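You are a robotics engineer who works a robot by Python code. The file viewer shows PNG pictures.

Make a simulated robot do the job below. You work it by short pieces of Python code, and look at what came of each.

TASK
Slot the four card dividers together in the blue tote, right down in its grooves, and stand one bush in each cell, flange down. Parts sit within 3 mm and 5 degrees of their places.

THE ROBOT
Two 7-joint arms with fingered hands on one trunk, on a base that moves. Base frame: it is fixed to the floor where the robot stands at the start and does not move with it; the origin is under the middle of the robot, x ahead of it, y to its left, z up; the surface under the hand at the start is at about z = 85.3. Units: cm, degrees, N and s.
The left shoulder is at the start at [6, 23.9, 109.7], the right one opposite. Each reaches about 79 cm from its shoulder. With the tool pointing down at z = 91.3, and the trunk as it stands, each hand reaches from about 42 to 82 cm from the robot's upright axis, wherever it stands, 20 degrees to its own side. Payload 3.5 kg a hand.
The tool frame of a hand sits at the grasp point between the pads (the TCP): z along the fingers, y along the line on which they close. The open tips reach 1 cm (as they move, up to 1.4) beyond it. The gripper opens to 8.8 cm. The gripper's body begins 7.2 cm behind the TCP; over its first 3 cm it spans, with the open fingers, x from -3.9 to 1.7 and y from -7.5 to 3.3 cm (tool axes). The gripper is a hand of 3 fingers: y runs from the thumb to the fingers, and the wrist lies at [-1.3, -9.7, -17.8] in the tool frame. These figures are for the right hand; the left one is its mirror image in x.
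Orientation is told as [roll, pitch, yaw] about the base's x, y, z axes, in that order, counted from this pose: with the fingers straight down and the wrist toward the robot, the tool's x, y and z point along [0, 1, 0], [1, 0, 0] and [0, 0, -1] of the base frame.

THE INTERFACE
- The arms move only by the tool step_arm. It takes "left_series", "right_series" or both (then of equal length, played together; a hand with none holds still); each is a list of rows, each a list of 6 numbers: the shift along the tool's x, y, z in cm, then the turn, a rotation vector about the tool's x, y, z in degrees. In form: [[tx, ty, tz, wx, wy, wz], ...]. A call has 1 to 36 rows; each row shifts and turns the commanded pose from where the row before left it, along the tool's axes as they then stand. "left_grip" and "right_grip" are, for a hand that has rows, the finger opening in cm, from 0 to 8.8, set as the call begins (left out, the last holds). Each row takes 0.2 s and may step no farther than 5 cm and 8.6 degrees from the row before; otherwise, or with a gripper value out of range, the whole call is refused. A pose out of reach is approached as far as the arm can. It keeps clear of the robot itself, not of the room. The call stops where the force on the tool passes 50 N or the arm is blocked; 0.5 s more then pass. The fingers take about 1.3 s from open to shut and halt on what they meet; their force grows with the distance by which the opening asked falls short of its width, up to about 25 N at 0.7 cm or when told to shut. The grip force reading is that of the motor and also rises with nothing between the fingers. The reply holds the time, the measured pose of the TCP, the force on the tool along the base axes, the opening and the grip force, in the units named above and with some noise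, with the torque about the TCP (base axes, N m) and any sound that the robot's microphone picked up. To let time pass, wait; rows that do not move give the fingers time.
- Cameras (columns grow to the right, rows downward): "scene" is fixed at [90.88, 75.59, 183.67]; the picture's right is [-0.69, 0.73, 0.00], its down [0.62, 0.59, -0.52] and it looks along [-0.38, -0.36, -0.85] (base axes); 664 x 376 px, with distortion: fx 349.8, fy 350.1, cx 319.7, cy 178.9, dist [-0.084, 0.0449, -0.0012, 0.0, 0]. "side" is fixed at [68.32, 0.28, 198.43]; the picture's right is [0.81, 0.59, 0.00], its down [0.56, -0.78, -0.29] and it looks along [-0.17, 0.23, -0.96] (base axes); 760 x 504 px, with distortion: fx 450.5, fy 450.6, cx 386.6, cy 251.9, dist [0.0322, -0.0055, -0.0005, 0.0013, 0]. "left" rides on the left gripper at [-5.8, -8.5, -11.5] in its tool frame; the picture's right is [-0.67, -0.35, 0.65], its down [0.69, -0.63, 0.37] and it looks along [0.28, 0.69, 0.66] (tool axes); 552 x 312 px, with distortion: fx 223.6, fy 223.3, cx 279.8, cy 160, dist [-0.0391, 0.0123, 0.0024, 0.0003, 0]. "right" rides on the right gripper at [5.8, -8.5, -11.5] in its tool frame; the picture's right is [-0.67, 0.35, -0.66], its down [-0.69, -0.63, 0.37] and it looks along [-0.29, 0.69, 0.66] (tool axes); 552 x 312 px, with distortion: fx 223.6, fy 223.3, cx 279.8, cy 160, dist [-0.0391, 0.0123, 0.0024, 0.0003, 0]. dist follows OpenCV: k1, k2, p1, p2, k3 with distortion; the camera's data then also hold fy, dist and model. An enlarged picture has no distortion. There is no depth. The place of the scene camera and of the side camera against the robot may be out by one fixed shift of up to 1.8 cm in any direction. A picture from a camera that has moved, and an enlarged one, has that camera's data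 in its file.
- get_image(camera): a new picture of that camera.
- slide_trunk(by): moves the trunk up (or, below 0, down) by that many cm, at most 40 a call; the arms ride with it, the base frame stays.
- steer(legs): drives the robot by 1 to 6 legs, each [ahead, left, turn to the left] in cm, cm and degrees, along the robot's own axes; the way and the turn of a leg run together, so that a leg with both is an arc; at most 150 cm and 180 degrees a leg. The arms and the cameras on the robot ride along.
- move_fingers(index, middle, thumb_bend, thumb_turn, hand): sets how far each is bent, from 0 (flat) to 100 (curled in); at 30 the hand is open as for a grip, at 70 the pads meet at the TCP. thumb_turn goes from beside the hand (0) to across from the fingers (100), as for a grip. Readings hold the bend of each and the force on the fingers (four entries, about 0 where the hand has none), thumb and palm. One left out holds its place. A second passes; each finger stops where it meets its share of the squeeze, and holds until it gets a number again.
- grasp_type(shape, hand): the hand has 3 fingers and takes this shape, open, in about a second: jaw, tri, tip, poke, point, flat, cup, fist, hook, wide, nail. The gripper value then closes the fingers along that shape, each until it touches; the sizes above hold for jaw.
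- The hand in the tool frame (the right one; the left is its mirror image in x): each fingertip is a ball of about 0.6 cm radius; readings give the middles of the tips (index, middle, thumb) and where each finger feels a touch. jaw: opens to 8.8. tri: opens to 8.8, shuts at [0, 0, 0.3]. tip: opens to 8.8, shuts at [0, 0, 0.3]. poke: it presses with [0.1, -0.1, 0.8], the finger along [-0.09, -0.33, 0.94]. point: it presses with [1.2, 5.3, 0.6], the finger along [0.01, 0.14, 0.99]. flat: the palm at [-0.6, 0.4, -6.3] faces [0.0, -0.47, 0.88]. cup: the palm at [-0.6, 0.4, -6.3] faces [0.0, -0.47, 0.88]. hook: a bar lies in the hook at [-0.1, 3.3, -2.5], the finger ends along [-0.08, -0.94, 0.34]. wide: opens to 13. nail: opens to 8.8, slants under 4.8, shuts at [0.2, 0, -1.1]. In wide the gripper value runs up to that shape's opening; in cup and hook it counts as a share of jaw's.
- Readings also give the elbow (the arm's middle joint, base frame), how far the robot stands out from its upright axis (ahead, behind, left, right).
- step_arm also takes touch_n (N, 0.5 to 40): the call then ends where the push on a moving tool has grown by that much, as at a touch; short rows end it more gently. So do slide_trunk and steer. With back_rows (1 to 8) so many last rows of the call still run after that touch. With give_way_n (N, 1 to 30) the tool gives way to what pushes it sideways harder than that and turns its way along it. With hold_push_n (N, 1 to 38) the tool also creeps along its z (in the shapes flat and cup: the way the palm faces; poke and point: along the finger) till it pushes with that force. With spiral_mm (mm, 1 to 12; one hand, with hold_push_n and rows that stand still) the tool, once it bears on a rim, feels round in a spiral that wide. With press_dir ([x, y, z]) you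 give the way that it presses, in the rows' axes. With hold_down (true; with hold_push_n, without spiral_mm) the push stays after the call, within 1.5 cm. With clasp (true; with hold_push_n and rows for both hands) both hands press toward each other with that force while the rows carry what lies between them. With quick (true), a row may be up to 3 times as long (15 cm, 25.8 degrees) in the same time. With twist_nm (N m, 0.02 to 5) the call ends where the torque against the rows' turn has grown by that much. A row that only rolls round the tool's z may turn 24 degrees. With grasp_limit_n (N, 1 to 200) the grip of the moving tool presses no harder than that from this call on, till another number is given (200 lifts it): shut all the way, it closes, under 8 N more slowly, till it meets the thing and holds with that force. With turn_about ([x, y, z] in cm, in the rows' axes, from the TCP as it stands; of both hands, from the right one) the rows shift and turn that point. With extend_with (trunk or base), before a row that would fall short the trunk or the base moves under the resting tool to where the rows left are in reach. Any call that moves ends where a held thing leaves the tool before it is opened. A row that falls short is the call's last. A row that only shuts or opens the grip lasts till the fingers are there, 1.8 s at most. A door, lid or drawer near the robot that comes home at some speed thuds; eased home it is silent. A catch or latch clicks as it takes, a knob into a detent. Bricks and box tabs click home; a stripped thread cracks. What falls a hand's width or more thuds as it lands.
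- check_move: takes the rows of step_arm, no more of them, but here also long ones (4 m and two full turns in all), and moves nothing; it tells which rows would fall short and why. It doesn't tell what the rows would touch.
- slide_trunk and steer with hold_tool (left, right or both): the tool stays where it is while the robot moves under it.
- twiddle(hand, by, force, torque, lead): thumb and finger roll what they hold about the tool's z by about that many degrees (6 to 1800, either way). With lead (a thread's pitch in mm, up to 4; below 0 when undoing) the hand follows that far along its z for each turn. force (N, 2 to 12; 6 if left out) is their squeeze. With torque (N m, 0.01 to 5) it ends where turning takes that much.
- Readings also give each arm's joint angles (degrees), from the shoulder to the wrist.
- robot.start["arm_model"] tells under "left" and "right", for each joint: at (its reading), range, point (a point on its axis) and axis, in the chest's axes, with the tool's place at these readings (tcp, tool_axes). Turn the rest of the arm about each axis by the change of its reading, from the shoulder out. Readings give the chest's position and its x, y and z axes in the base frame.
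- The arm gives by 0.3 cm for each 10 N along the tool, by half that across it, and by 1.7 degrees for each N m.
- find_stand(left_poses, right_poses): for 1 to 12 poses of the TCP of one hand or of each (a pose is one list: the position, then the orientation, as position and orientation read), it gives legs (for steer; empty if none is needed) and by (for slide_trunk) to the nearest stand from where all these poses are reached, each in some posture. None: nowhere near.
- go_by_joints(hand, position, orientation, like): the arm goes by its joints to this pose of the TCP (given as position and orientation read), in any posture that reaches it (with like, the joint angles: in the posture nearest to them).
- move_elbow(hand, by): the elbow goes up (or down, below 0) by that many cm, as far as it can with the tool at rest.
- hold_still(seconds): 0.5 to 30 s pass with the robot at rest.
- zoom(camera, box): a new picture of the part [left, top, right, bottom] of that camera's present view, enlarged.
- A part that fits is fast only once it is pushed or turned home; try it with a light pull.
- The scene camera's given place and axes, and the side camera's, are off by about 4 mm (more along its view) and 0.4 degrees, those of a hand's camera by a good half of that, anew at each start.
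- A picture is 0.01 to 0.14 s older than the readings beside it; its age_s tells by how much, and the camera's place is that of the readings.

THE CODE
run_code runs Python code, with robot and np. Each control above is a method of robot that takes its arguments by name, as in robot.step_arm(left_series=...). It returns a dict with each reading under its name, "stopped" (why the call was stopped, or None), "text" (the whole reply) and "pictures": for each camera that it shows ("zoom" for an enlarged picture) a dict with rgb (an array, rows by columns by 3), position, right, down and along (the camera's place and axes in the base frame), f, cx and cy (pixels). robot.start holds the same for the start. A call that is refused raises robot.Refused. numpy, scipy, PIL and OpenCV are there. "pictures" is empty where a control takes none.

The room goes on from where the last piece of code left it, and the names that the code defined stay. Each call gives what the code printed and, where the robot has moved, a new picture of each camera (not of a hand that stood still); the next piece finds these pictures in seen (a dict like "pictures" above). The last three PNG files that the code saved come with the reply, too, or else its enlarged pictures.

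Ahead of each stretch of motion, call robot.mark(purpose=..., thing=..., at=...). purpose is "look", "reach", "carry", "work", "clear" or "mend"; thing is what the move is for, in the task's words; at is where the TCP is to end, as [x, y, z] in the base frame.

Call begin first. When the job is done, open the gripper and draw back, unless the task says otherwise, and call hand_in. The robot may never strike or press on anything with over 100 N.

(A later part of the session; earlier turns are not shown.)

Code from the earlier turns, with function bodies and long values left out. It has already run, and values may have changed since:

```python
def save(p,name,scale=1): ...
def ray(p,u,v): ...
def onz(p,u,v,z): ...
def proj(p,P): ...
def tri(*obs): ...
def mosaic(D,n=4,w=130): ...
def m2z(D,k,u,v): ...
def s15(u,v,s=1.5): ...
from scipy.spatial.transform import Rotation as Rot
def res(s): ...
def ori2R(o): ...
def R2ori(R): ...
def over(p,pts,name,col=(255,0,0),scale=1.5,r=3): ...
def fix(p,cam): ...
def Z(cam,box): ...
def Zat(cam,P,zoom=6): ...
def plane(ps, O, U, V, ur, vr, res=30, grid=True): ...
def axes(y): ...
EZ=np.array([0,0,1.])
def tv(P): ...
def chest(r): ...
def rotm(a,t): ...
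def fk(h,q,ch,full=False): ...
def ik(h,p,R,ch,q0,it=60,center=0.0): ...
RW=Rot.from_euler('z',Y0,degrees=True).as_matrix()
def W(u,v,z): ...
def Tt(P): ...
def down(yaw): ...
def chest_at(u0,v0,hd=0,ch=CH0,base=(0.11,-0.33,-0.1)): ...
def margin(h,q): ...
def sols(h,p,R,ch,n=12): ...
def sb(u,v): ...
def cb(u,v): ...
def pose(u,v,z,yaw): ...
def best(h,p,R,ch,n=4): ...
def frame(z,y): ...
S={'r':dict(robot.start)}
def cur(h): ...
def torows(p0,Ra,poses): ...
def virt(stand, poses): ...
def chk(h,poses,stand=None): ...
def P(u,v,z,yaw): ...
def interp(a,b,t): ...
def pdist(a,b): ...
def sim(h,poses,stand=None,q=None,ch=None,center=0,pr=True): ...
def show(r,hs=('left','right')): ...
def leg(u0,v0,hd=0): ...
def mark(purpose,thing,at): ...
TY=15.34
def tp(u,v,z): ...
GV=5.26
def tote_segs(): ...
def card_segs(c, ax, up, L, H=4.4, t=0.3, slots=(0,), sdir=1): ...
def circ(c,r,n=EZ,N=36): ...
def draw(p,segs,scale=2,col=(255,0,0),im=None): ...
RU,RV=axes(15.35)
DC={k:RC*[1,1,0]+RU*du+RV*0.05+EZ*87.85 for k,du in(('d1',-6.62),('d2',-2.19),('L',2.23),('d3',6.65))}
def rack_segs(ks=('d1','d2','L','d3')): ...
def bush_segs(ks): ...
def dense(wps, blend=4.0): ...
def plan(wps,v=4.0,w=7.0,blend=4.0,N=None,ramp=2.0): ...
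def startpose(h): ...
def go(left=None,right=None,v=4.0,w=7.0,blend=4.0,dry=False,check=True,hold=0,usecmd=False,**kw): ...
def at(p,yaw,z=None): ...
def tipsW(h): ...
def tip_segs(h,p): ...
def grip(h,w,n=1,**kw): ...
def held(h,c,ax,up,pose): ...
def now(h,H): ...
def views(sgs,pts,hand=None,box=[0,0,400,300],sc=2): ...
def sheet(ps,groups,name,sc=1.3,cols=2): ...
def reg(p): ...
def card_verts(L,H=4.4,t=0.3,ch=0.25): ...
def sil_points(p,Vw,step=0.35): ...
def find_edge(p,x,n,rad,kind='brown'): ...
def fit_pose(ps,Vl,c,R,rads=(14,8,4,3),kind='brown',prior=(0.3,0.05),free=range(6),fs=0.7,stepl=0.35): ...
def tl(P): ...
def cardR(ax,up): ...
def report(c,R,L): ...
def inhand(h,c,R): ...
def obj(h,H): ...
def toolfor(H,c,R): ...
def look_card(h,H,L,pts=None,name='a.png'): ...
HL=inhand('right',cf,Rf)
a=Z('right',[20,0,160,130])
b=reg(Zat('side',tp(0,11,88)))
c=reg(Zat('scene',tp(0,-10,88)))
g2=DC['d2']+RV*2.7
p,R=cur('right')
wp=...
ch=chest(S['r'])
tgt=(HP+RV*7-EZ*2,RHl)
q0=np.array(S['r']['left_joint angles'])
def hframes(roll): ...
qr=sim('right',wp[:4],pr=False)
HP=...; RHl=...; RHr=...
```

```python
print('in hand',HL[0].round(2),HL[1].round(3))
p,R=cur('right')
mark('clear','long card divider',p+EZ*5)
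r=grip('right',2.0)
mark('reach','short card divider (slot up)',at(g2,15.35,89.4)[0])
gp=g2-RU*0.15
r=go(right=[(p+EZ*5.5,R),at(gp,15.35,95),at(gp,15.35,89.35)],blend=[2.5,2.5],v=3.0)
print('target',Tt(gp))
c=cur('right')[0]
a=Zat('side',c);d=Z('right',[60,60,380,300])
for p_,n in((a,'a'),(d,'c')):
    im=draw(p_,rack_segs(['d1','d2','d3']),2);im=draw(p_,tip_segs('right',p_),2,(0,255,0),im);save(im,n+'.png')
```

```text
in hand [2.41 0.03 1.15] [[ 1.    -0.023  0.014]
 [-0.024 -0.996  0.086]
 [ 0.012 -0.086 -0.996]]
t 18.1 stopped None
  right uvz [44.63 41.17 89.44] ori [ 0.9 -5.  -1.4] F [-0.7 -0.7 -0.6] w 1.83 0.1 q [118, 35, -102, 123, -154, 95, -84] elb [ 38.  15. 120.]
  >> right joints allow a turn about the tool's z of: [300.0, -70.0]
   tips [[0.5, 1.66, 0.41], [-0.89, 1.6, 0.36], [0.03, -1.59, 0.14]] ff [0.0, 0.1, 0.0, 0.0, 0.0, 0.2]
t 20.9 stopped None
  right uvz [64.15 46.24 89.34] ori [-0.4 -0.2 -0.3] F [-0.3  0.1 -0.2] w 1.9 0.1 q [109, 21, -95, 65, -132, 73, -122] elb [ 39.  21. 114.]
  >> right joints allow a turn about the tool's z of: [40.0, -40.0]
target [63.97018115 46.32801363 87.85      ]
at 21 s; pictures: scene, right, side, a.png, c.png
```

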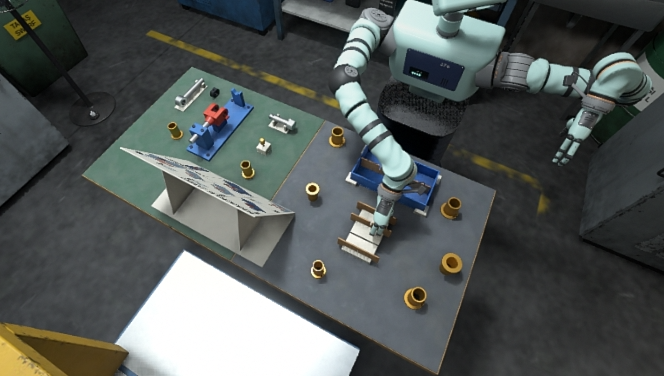

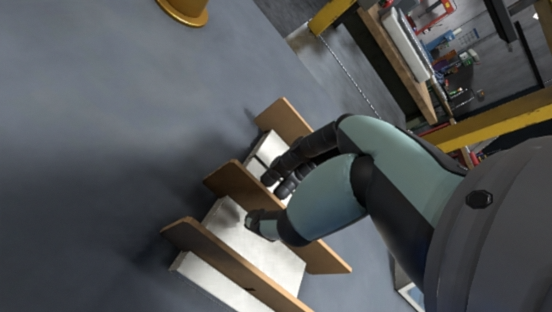

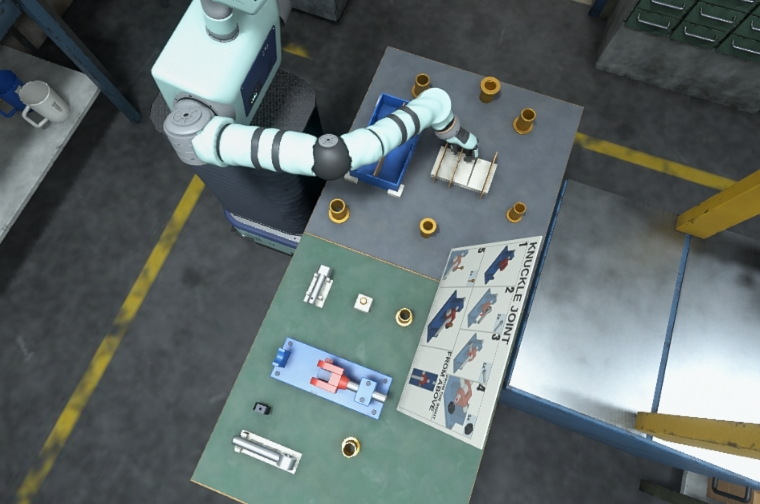

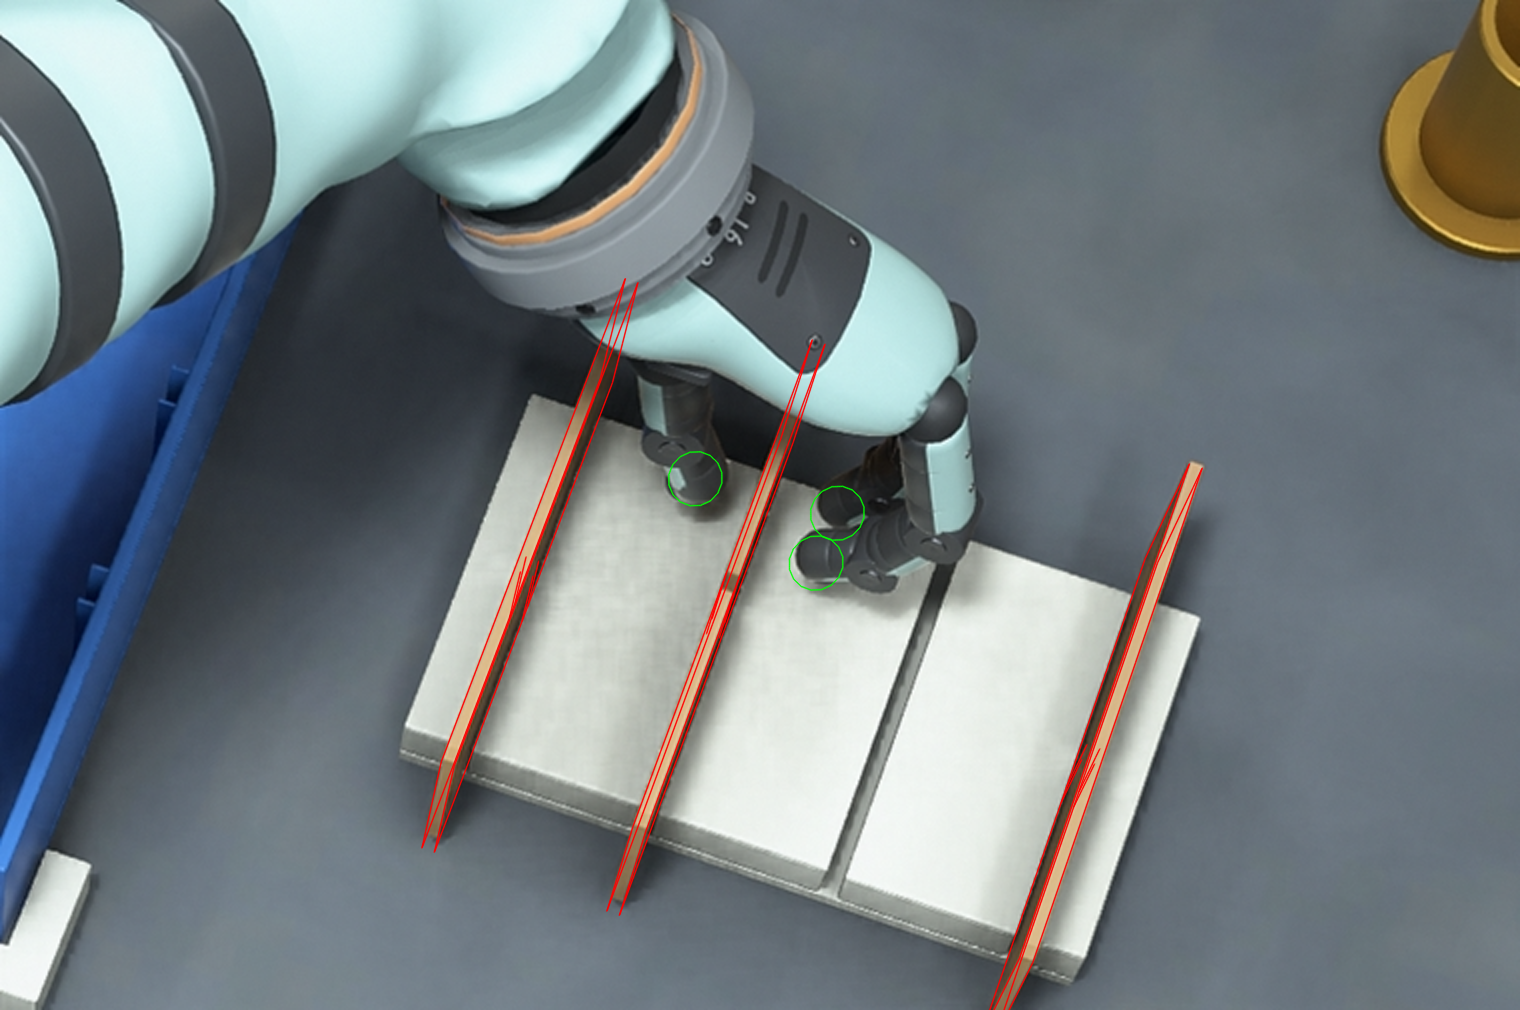

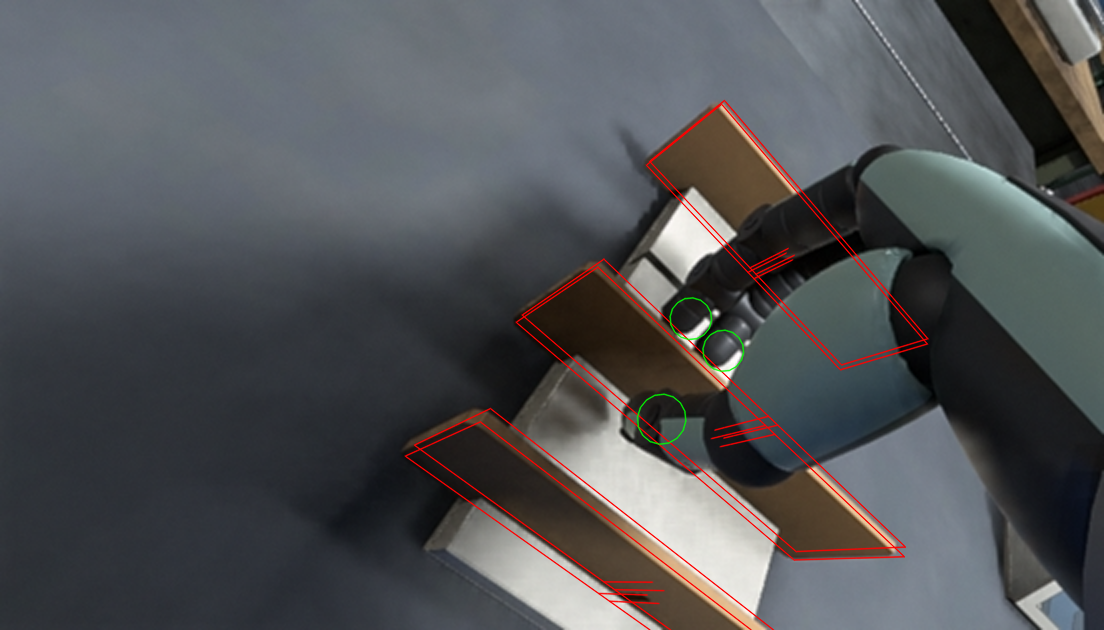

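```python
r=grip('right',0)
p,R=cur('right')
H2=inhand('right',DC['d2']+EZ*0.15,cardR(RV,EZ));H2=(H2[0]*[1,0,1],HL[1])
RHr,RHl=hframes(-25);HP=W(54,40,110);xu=RHr[:,0]
tg=(HP-RV*1.3+xu*2.7,RHr)
mark('carry','short card divider (slot up)',tg[0])
r=go(right=[(p+EZ*7,R),tg],blend=3.0,v=3.0)
print(r['right_fingertips'],r['right_finger forces'])
c,R=obj('right',H2)
ps=[Zat(cam,c) for cam in('side','scene')]+[Z('right',[130,120,400,311])]
sheet(ps,[(card_segs(c,R[:,0],R[:,2],12.8),(255,0,0))],'a.png',1.3)
```

```text
t 22.4 stopped None
  right uvz [64.19 46.2  89.35] ori [-0.4 -0.3 -0.3] F [ 0.6 -0.4  0.2] w 0.04 25.1 q [109, 21, -95, 65, -132, 73, -122] elb [ 39.  21. 114.]
  >> right joints allow a turn about the tool's z of: [40.0, -40.0]
   tips [[0.44, 0.35, 0.34], [-0.59, 0.48, 0.17], [0.13, -0.58, 0.18]] ff [15.8, 9.6, 0.0, 0.0, 23.6, 0.0]
t 26.6 stopped None
  right uvz [ 55.13  38.57 112.42] ori [90.2 25.3  0.2] F [0.3 0.  0. ] w 0.03 25.2 q [74, 62, -43, 114, -118, 38, -61] elb [ 32.  -3. 107.]
  >> right joints allow a turn about the tool's z of: [360.0, -240.0]
[[0.5, 0.38, 0.2], [-0.86, 0.37, 0.21], [0.11, -0.63, 0.05]] [15.5, 5.9, 0.0, 0.0, 21.4, 0.0]
at 27 s; pictures: scene, right, side, a.png
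```

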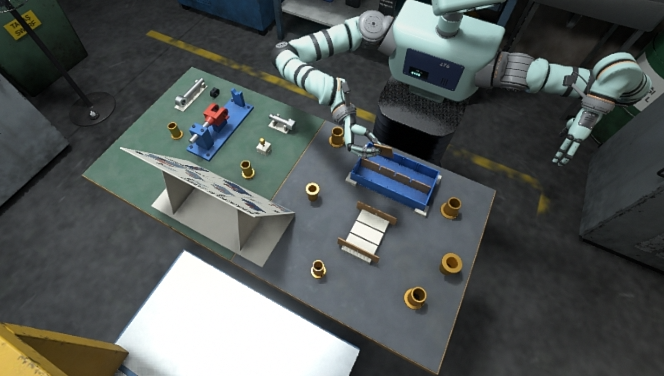

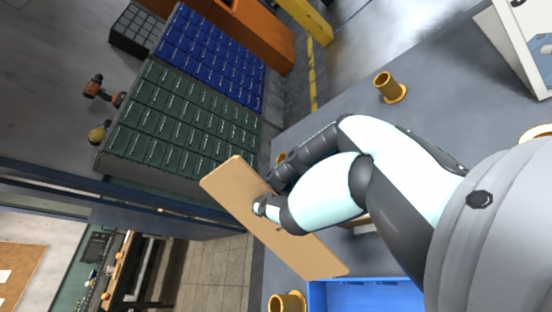

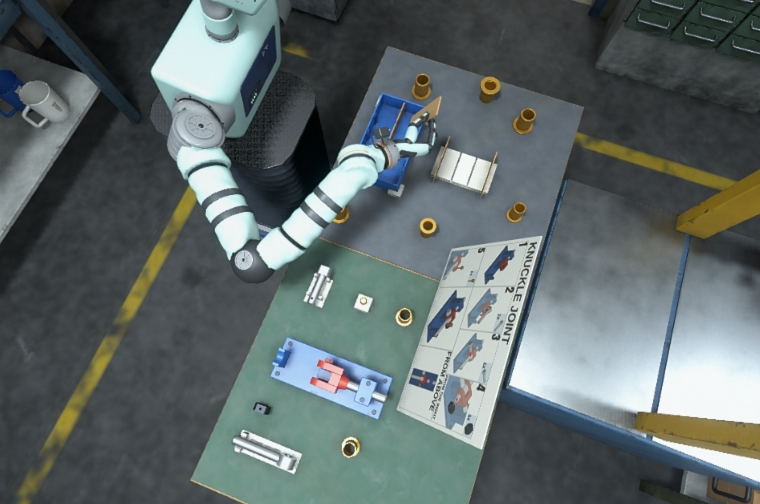

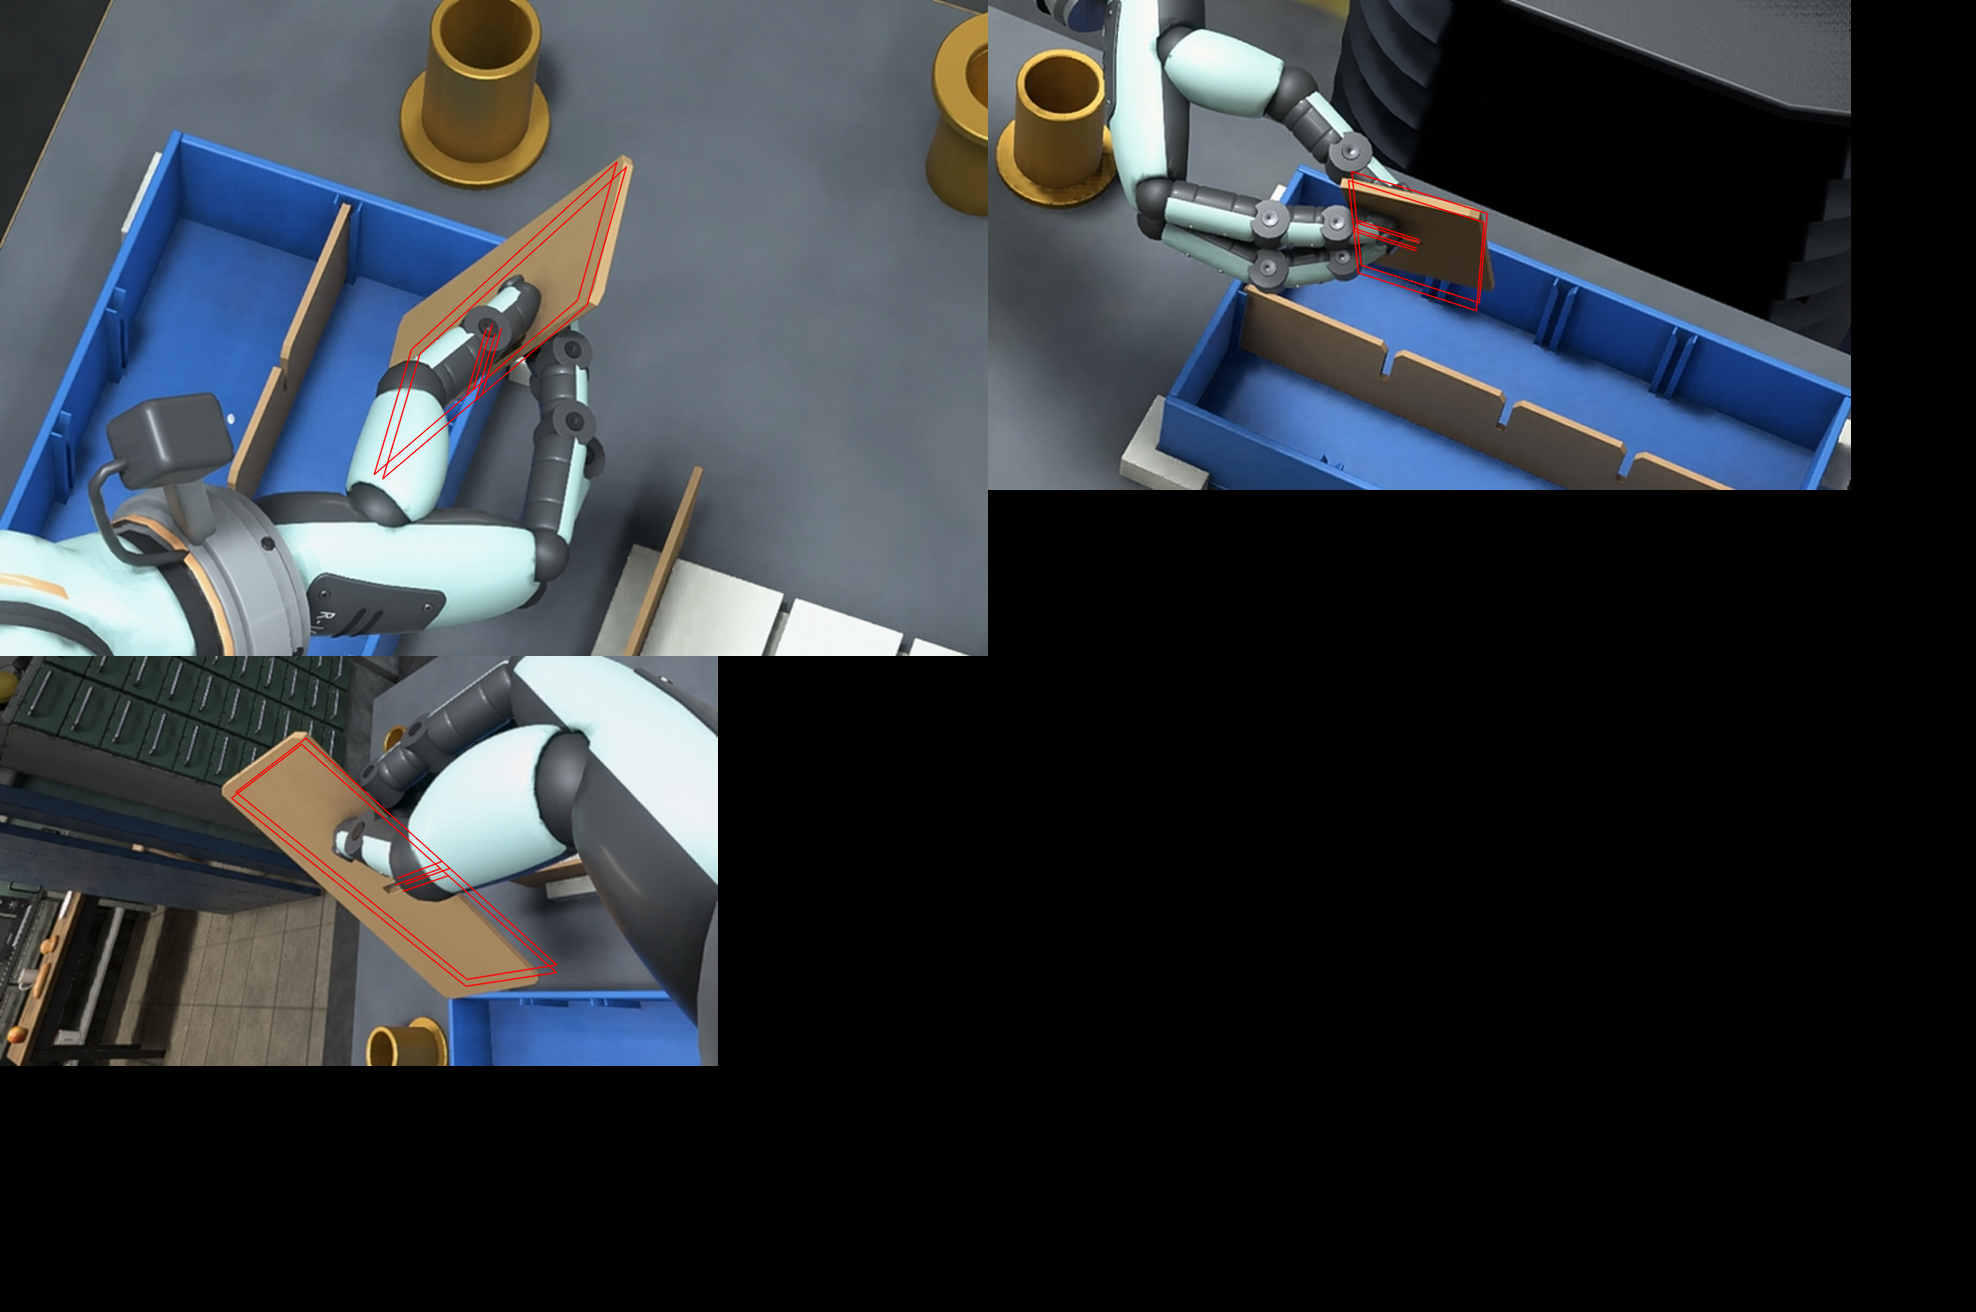

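```python
c1,R1_=fit_pose(ps[:2],card_verts(12.8),c,R,rads=(22,14,8,4,3))
c2,R2_=fit_pose(ps[2:],card_verts(12.8),c,R,rads=(22,14,8,4,3))
for cc,RR in((c1,R1_),(c2,R2_)):
    h_=inhand('right',cc,RR);print(Tt(cc).round(2),h_[0].round(2),np.degrees(Rot.from_matrix(h_[1]@np.diag([1,-1,-1])).as_rotvec()).round(1))
sheet(ps,[(card_segs(c1,R1_[:,0],R1_[:,2],12.8),(255,0,0)),(card_segs(c2,R2_[:,0],R2_[:,2],12.8),(0,255,0))],'a.png',1.3)
```

```text
fit pts [35, 66] median px 0.2
  fit pts [76] median px 0.14
[ 53.98  40.01 110.49] [-2.24 -0.22  1.43] [8.8 1.6 2.1]
[ 53.82  39.95 110.72] [-2.1  -0.45  1.37] [8.6 2.1 1.1]
at 27 s; pictures: a.png
```

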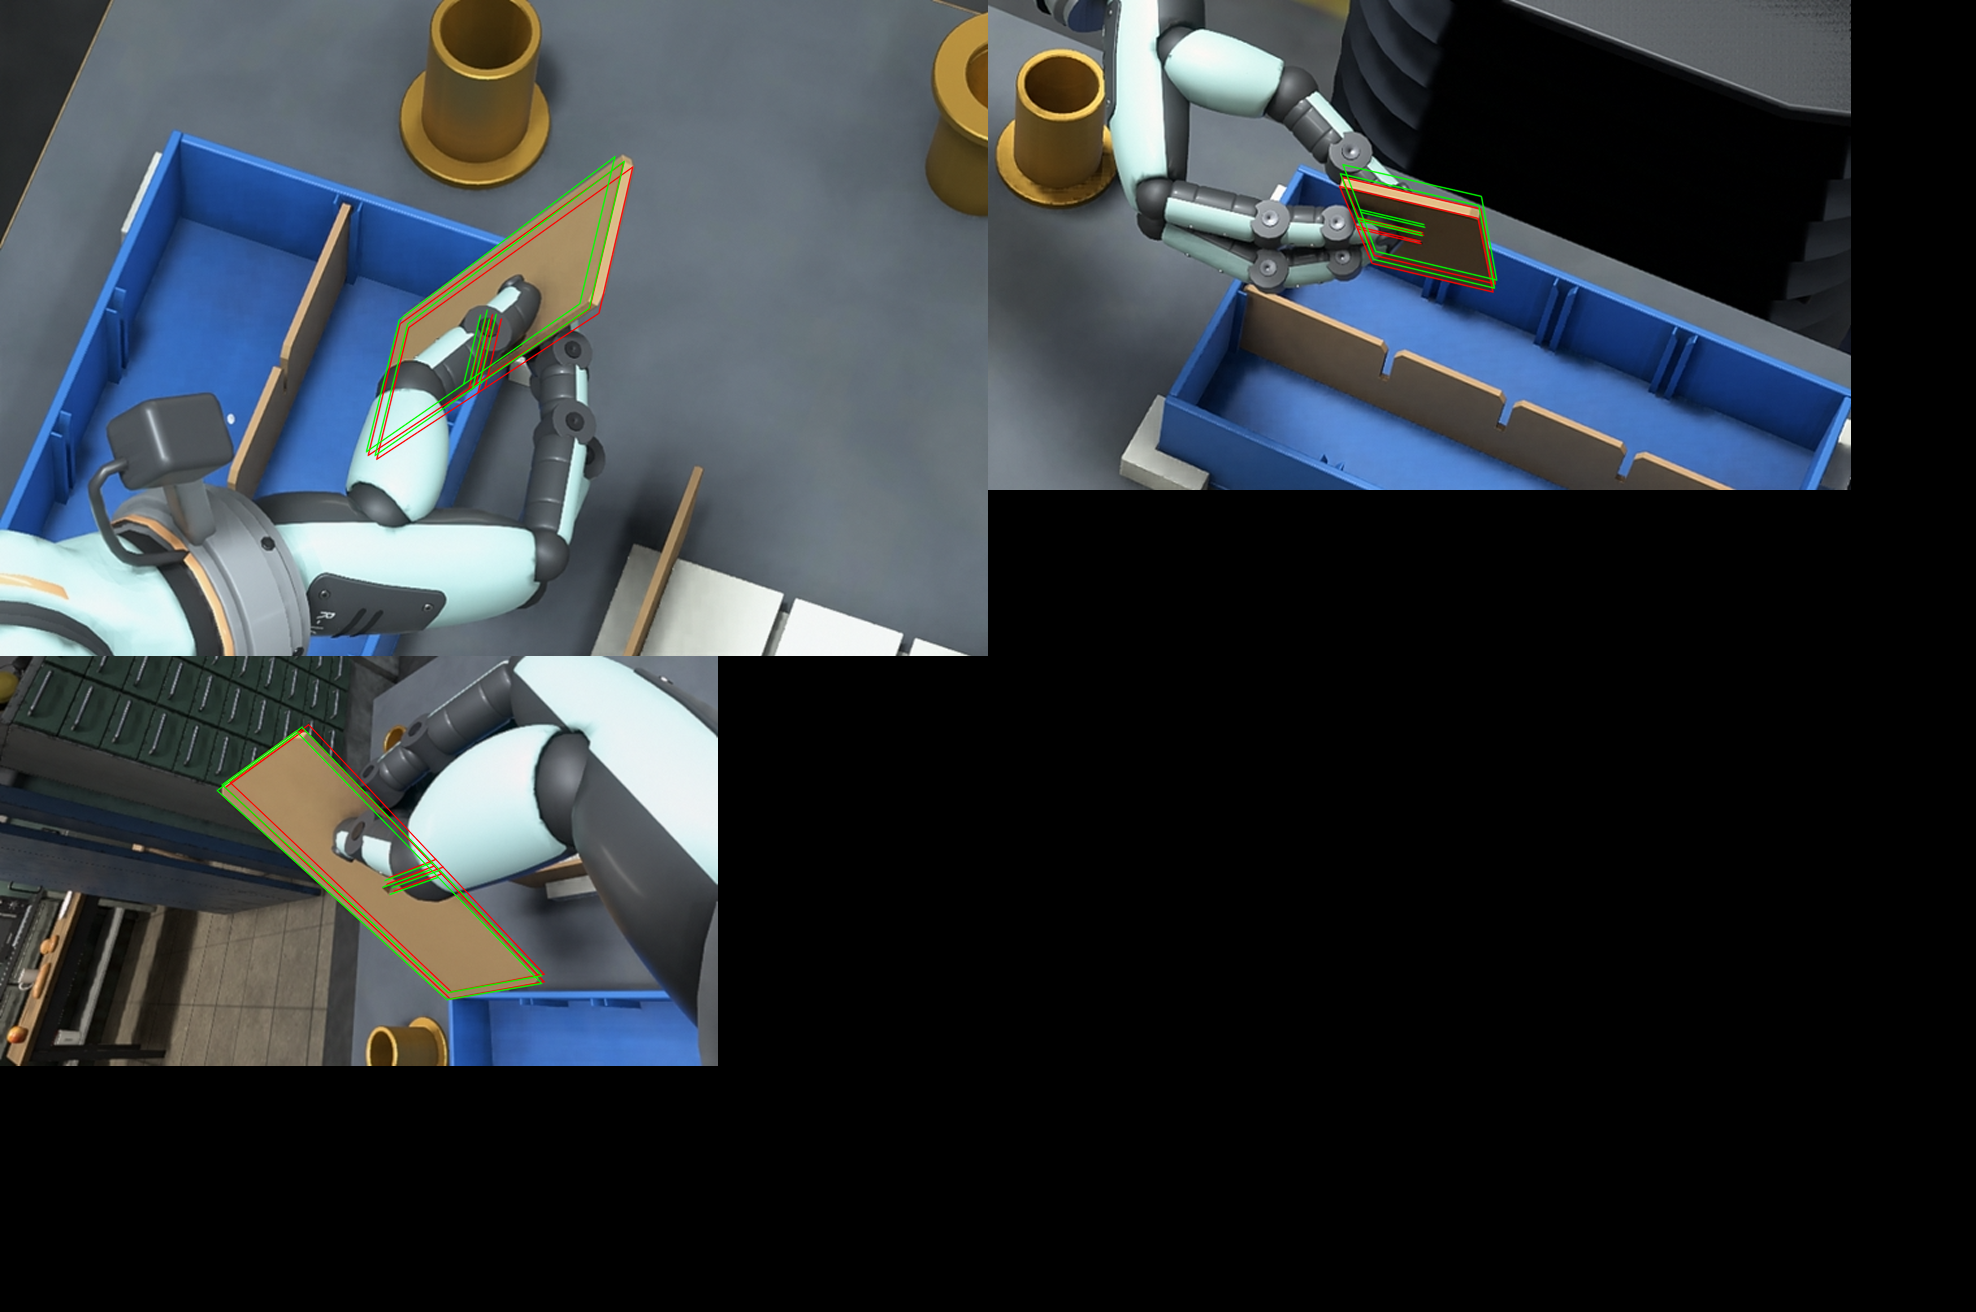

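```python
cH=(c1+c2)/2;RH=interp((c1,R1_),(c2,R2_),0.5)[1]
# card as it should sit in the left hand: centre 2 cm to tool -x, 1.45 cm beyond the TCP
Rn=Rot.from_euler('x',4,degrees=True).as_matrix()@np.diag([1,-1,-1.])
HLs=(np.array([-2.1,-0.2,1.45]),Rn)
Rc=cardR(-RH[:,0],-RH[:,2])
tgL=toolfor(HLs,cH,Rc);print(Tt(tgL[0]).round(2),(RW.T@tgL[1]).round(2))
pre=(tgL[0]-Rc[:,2]*-5.5,tgL[1]);print(Tt(pre[0]).round(2))
ch=chest(S['r']);q0=np.array(S['r']['left_joint angles'])
for seed in([62,67,-38,118,84,-35,126],[55,55,-28,118,84,-50,126]):
    q,e,Ps=ik('left',*pre,ch,seed);print(q.round(0),round(e,2),Tt(Ps[3]).round(0))
    sim('left',[tgL,at(tp(2,0,0),TY-90,96),at(DC['d1']+RV*2,TY,96),at(DC['d3']+RV*2,TY,89.4)],q=q)
    print('   path','tcp',[Tt(fk('left',q0+(q-q0)*t,ch)[0]).round(0).tolist() for t in (.25,.5,.75,.9)])
```

```text
[ 52.85  41.5  108.83] [[-0.45  0.87  0.18]
 [ 0.03  0.22 -0.97]
 [-0.89 -0.44 -0.13]]
[ 52.17  46.93 109.37]
[ 67.  67. -37. 127.  71. -54. 159.] 0.0 [ 28.  87. 107.]
   1 [ 72.  56. -42. 124.  64. -62. 166.] e0.0 elbow [ 33.  42. 105.] zmin 105
   2 [ 82.  49. -52. 104. 123. -82.   2.] e0.0 elbow [ 36.  38. 107.] zmin 105
   3 [ 98.  43. -71.  94.  87. -96. 103.] e0.0 elbow [ 38.  32. 113.] zmin 107
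   4 [ 95.  22. -69.  42.  78. -72.  66.] e0.0 elbow [ 39.  22. 108.] zmin 108
   path tcp [[39.0, 78.0, 109.0], [47.0, 71.0, 108.0], [52.0, 60.0, 108.0], [53.0, 52.0, 109.0]]
[ 60.  59. -27. 126.  74. -64. 155.] 0.0 [ 29.  86. 102.]
   1 [ 66.  50. -33. 123.  67. -70. 161.] e0.0 elbow [ 33.  40. 101.] zmin 101
   2 [ 77.  45. -44. 104. 121. -90.   6.] e0.0 elbow [ 36.  37. 104.] zmin 101
   3 [  92.   41.  -62.   94.   85. -103.  102.] e0.0 elbow [ 38.  32. 110.] zmin 104
   4 [ 93.  20. -61.  42.  72. -75.  65.] e0.0 elbow [ 39.  22. 107.] zmin 107
   path tcp [[38.0, 79.0, 108.0], [46.0, 73.0, 107.0], [52.0, 61.0, 107.0], [53.0, 53.0, 109.0]]
at 27 s; pictures: none, as the robot has not moved
```

```python
mark('reach','short card divider (slot up)',tgL[0])
r=show(robot.go_by_joints(hand='left',position=[float(x) for x in pre[0]],orientation=[float(x) for x in R2ori(pre[1])],like=[float(x) for x in q]))
ps=[Zat(cam,cH) for cam in('side','scene')]+[Zat('left',cH,2.2)]
c3,R3_=fit_pose(ps[2:],card_verts(12.8),cH,RH,rads=(22,14,8,4,3))
c1,R1_=fit_pose(ps[:2],card_verts(12.8),c1,R1_)
print(Tt(c1).round(2),Tt(c3).round(2),pdist((c1,R1_),(c3,R3_)))
T=[]
for p_ in ps:
    im=draw(p_,card_segs(c1,R1_[:,0],R1_[:,2],12.8),1.5);im=draw(p_,card_segs(c3,R3_[:,0],R3_[:,2],12.8),1.5,(255,255,0),im)
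    im=draw(p_,tip_segs('left',p_)+tip_segs('right',p_),1.5,(0,255,0),im);T.append(im)
for im,n in zip(T,'abc'): save(im,n+'.png')
```

```text
t 30.3 stopped None
  left uvz [ 52.14  46.89 109.35] ori [-81.9  25.7  14.6] F [0.3 0.2 0.3] w 8.77 0.0 q [69, 70, -40, 128, 69, -52, 162] elb [ 28.  88. 108.]
  right uvz [ 55.15  38.56 112.45] ori [90.2 25.3  0.2] F [-0.1 -0.4 -0.6] w 0.03 25.1 q [74, 62, -43, 114, -118, 38, -61] elb [ 32.  -3. 107.]
  fit pts [73] median px 0.15
  fit pts [66, 44] median px 0.16
[ 53.99  39.66 111.08] [ 56.03  36.77 109.39] (np.float64(3.922214278726166), np.float64(6.941923867620529))
at 30 s; pictures: scene, left, side, a.png, b.png, c.png
```

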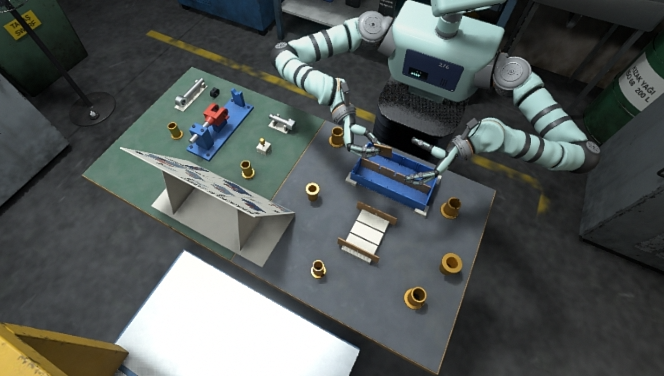

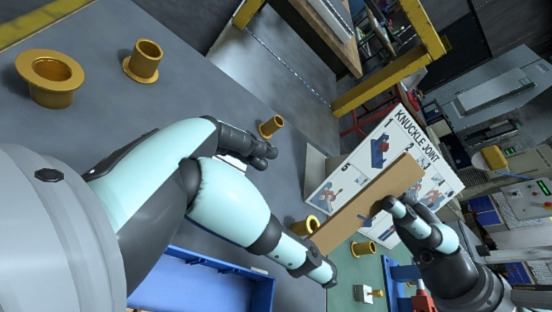

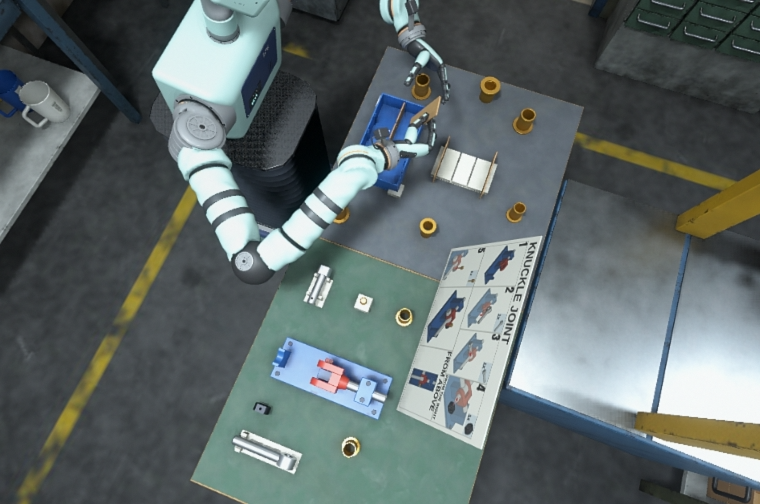

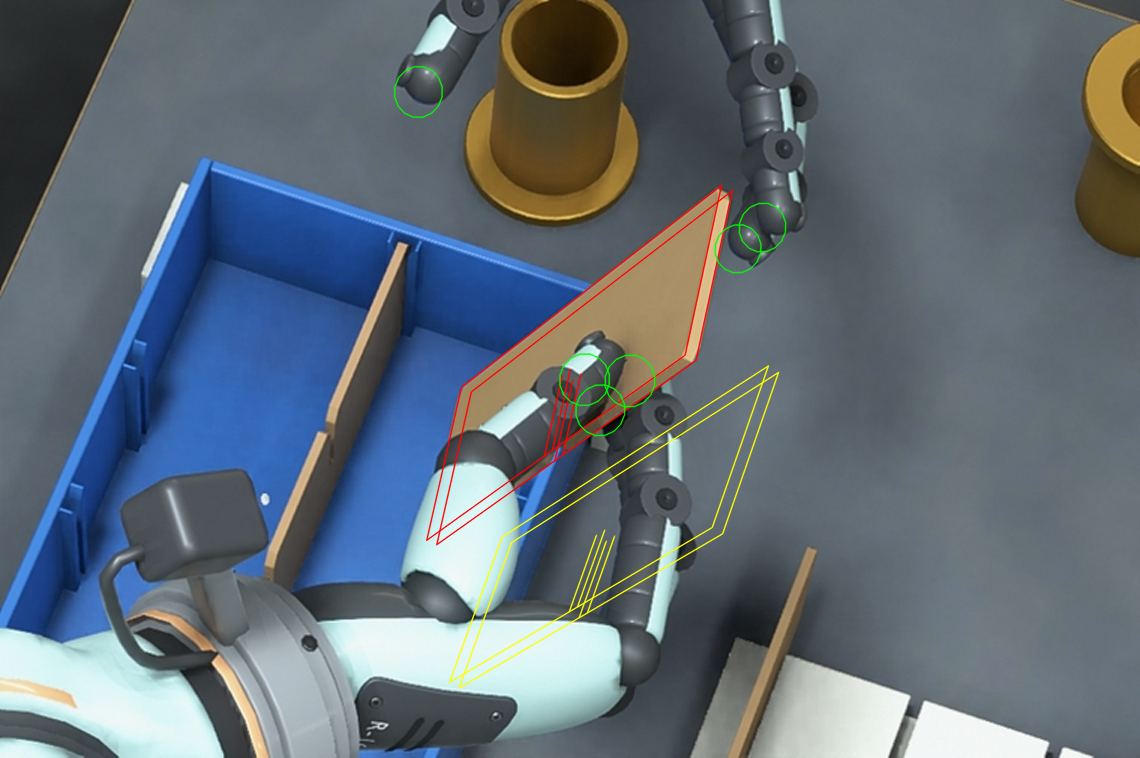

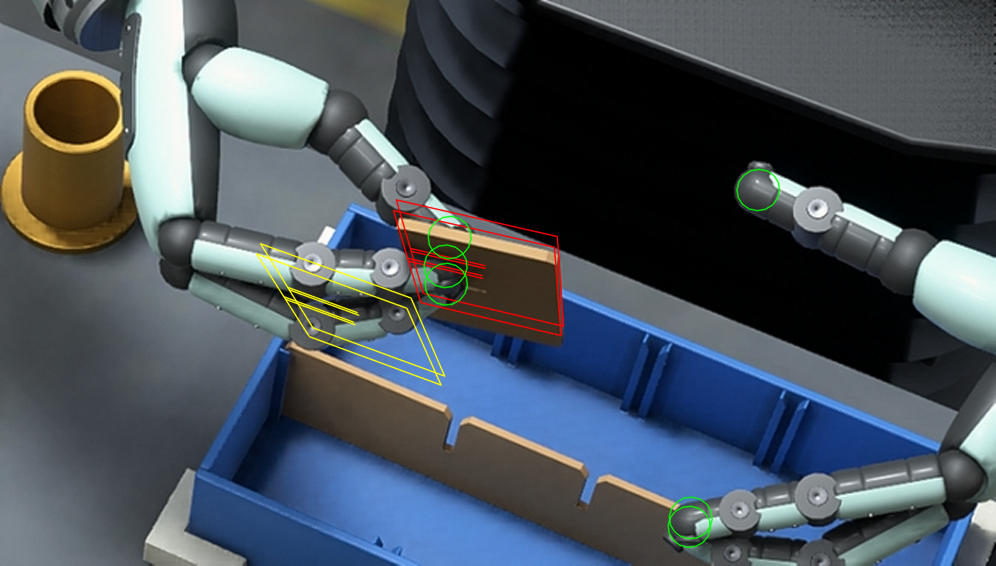

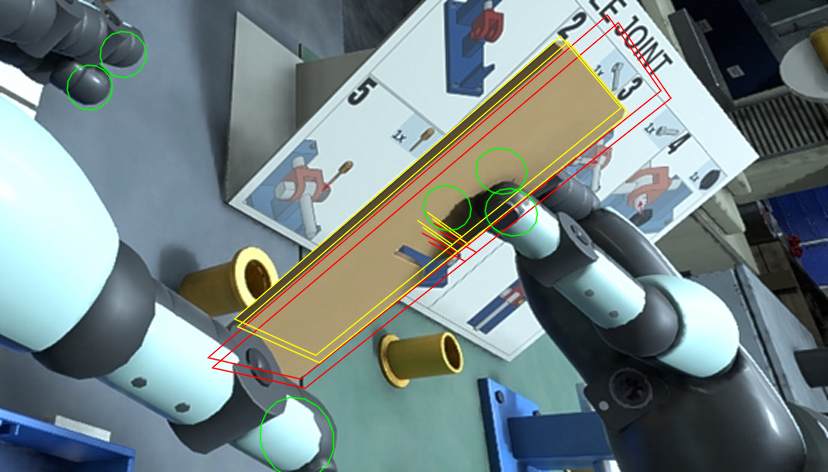

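```python
for p_,n in zip(ps,'abc'):
    im=draw(p_,card_segs(cH,RH[:,0],RH[:,2],12.8),2);im=draw(p_,tip_segs('left',p_)+tip_segs('right',p_),2,(0,255,0),im);save(im,n+'.png')
```

```text
at 30 s; pictures: a.png, b.png, c.png
```

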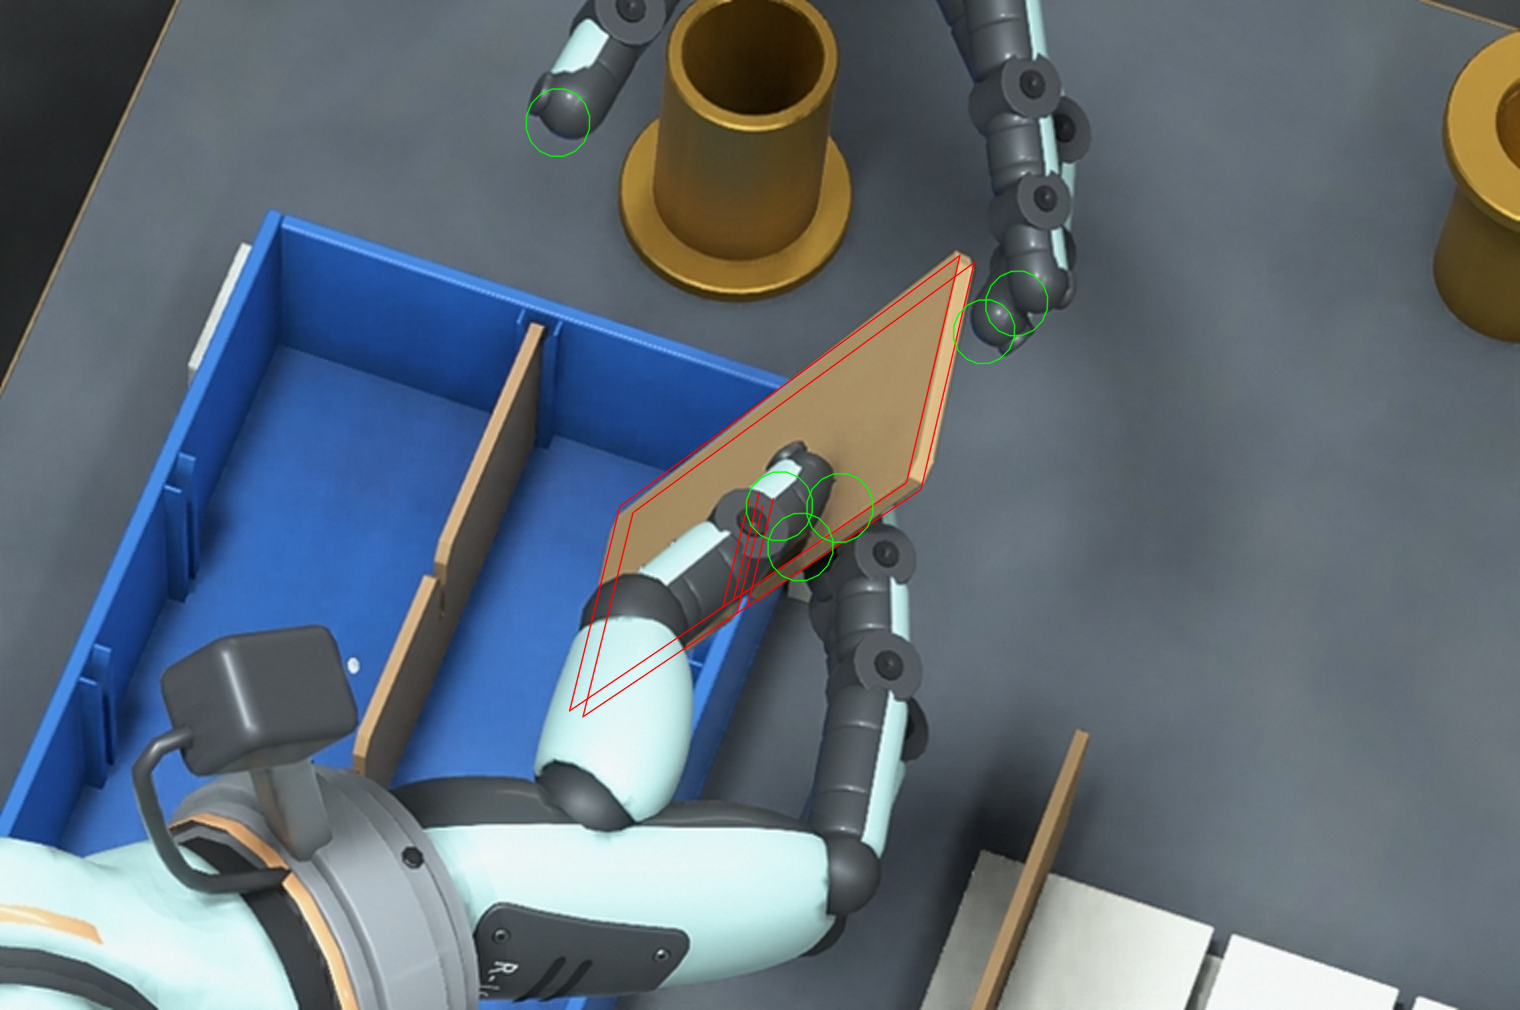

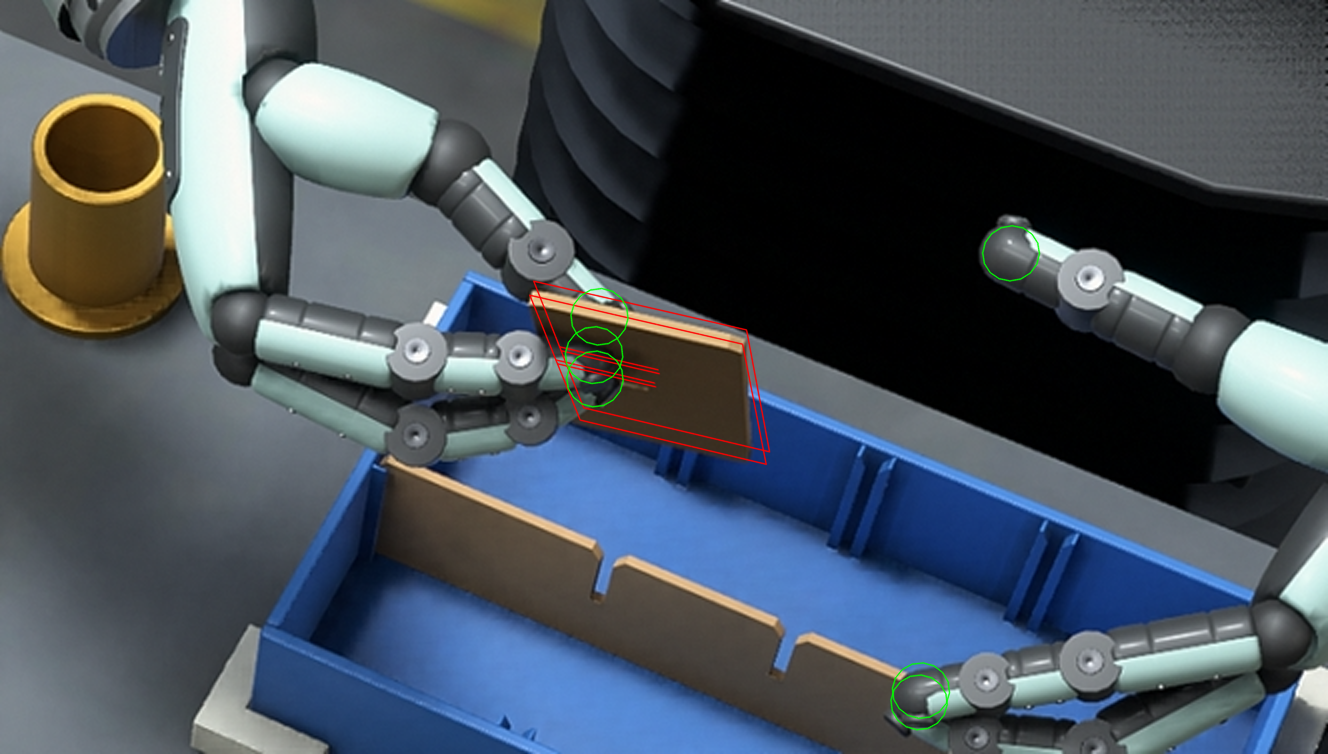

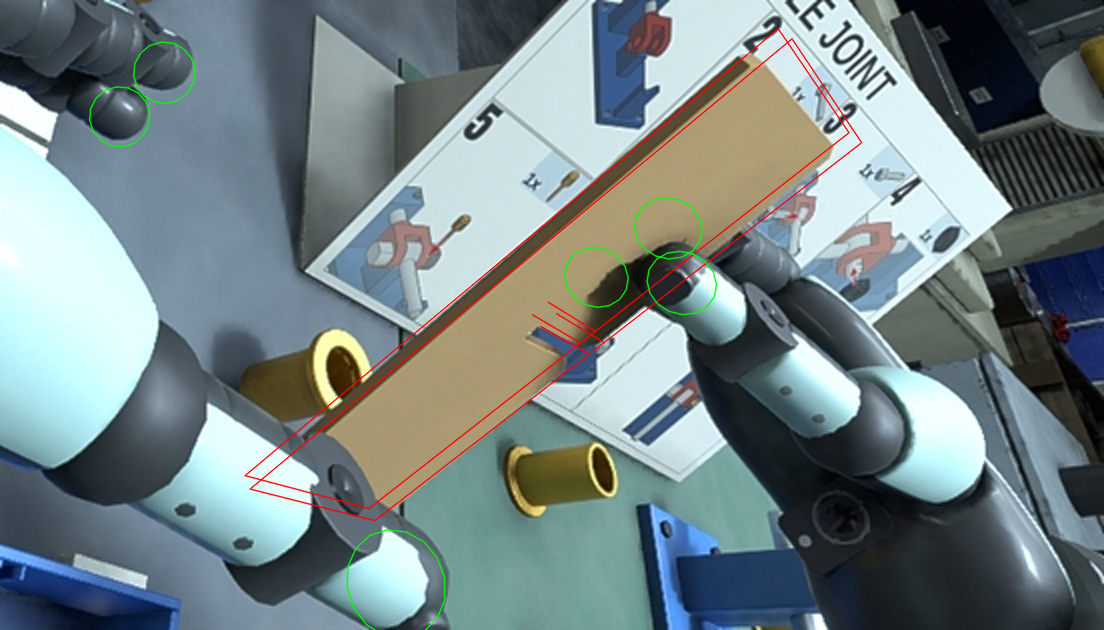

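```python
OFFH=W(0.25,0.04,0.4)
def offs(p,o):
    p=dict(p);p['position']=p['position']-o;return p
ps2=[offs(ps[0],OFFH),offs(ps[1],OFFH),ps[2]]
c4,R4=fit_pose(ps2,card_verts(12.8),W(53.73,39.9,110.09),RH,rads=(9,6,4,3))
print(Tt(c4).round(2),pdist((c4,R4),(cH,RH)),inhand('right',c4,R4)[0].round(2))
sheet(ps2,[(card_segs(c4,R4[:,0],R4[:,2],12.8),(255,0,0))],'a.png',1.4)
```

```text
fit pts [67, 30, 64] median px 0.18
[ 53.69  39.98 110.16] (np.float64(0.49241822157129084), np.float64(1.9301568864957865)) [-2.7  -0.34  1.42]
at 30 s; pictures: none, as the robot has not moved
```

```python
Rc=cardR(-R4[:,0],-R4[:,2]);tgL=toolfor(HLs,c4,Rc)
r=go(left=[tgL],v=1.3,w=3,left_grip=2.0)
print('err in tool',(cur('left')[1].T@(tgL[0]-cur('left')[0])).round(2),r['left_fingertips'])
ps=[offs(Zat(cam,c4),OFFH) for cam in('side','scene')]+[Zat('left',c4,2.0)]
for p_,n in zip(ps,'abc'):
    im=draw(p_,card_segs(c4,R4[:,0],R4[:,2],12.8),1.5);im=draw(p_,tip_segs('left',p_)+tip_segs('right',p_),1.5,(0,255,0),im);save(im,n+'.png')
```

```text
t 32.2 stopped None
  left uvz [ 52.54  41.47 108.41] ori [-82.9  26.   15. ] F [-1.   0.1  0.3] w 1.86 0.1 q [69, 54, -40, 126, 62, -65, 169] elb [ 32.  83. 104.]
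  >> left joints allow a turn about the tool's z of: [360.0, -10.0]
err in tool [0.02 0.08 0.05] [[-0.51, 1.32, 0.29], [0.89, 1.49, 0.32], [0.02, -1.31, 0.2]]
at 32 s; pictures: scene, left, side, a.png, b.png, c.png
```

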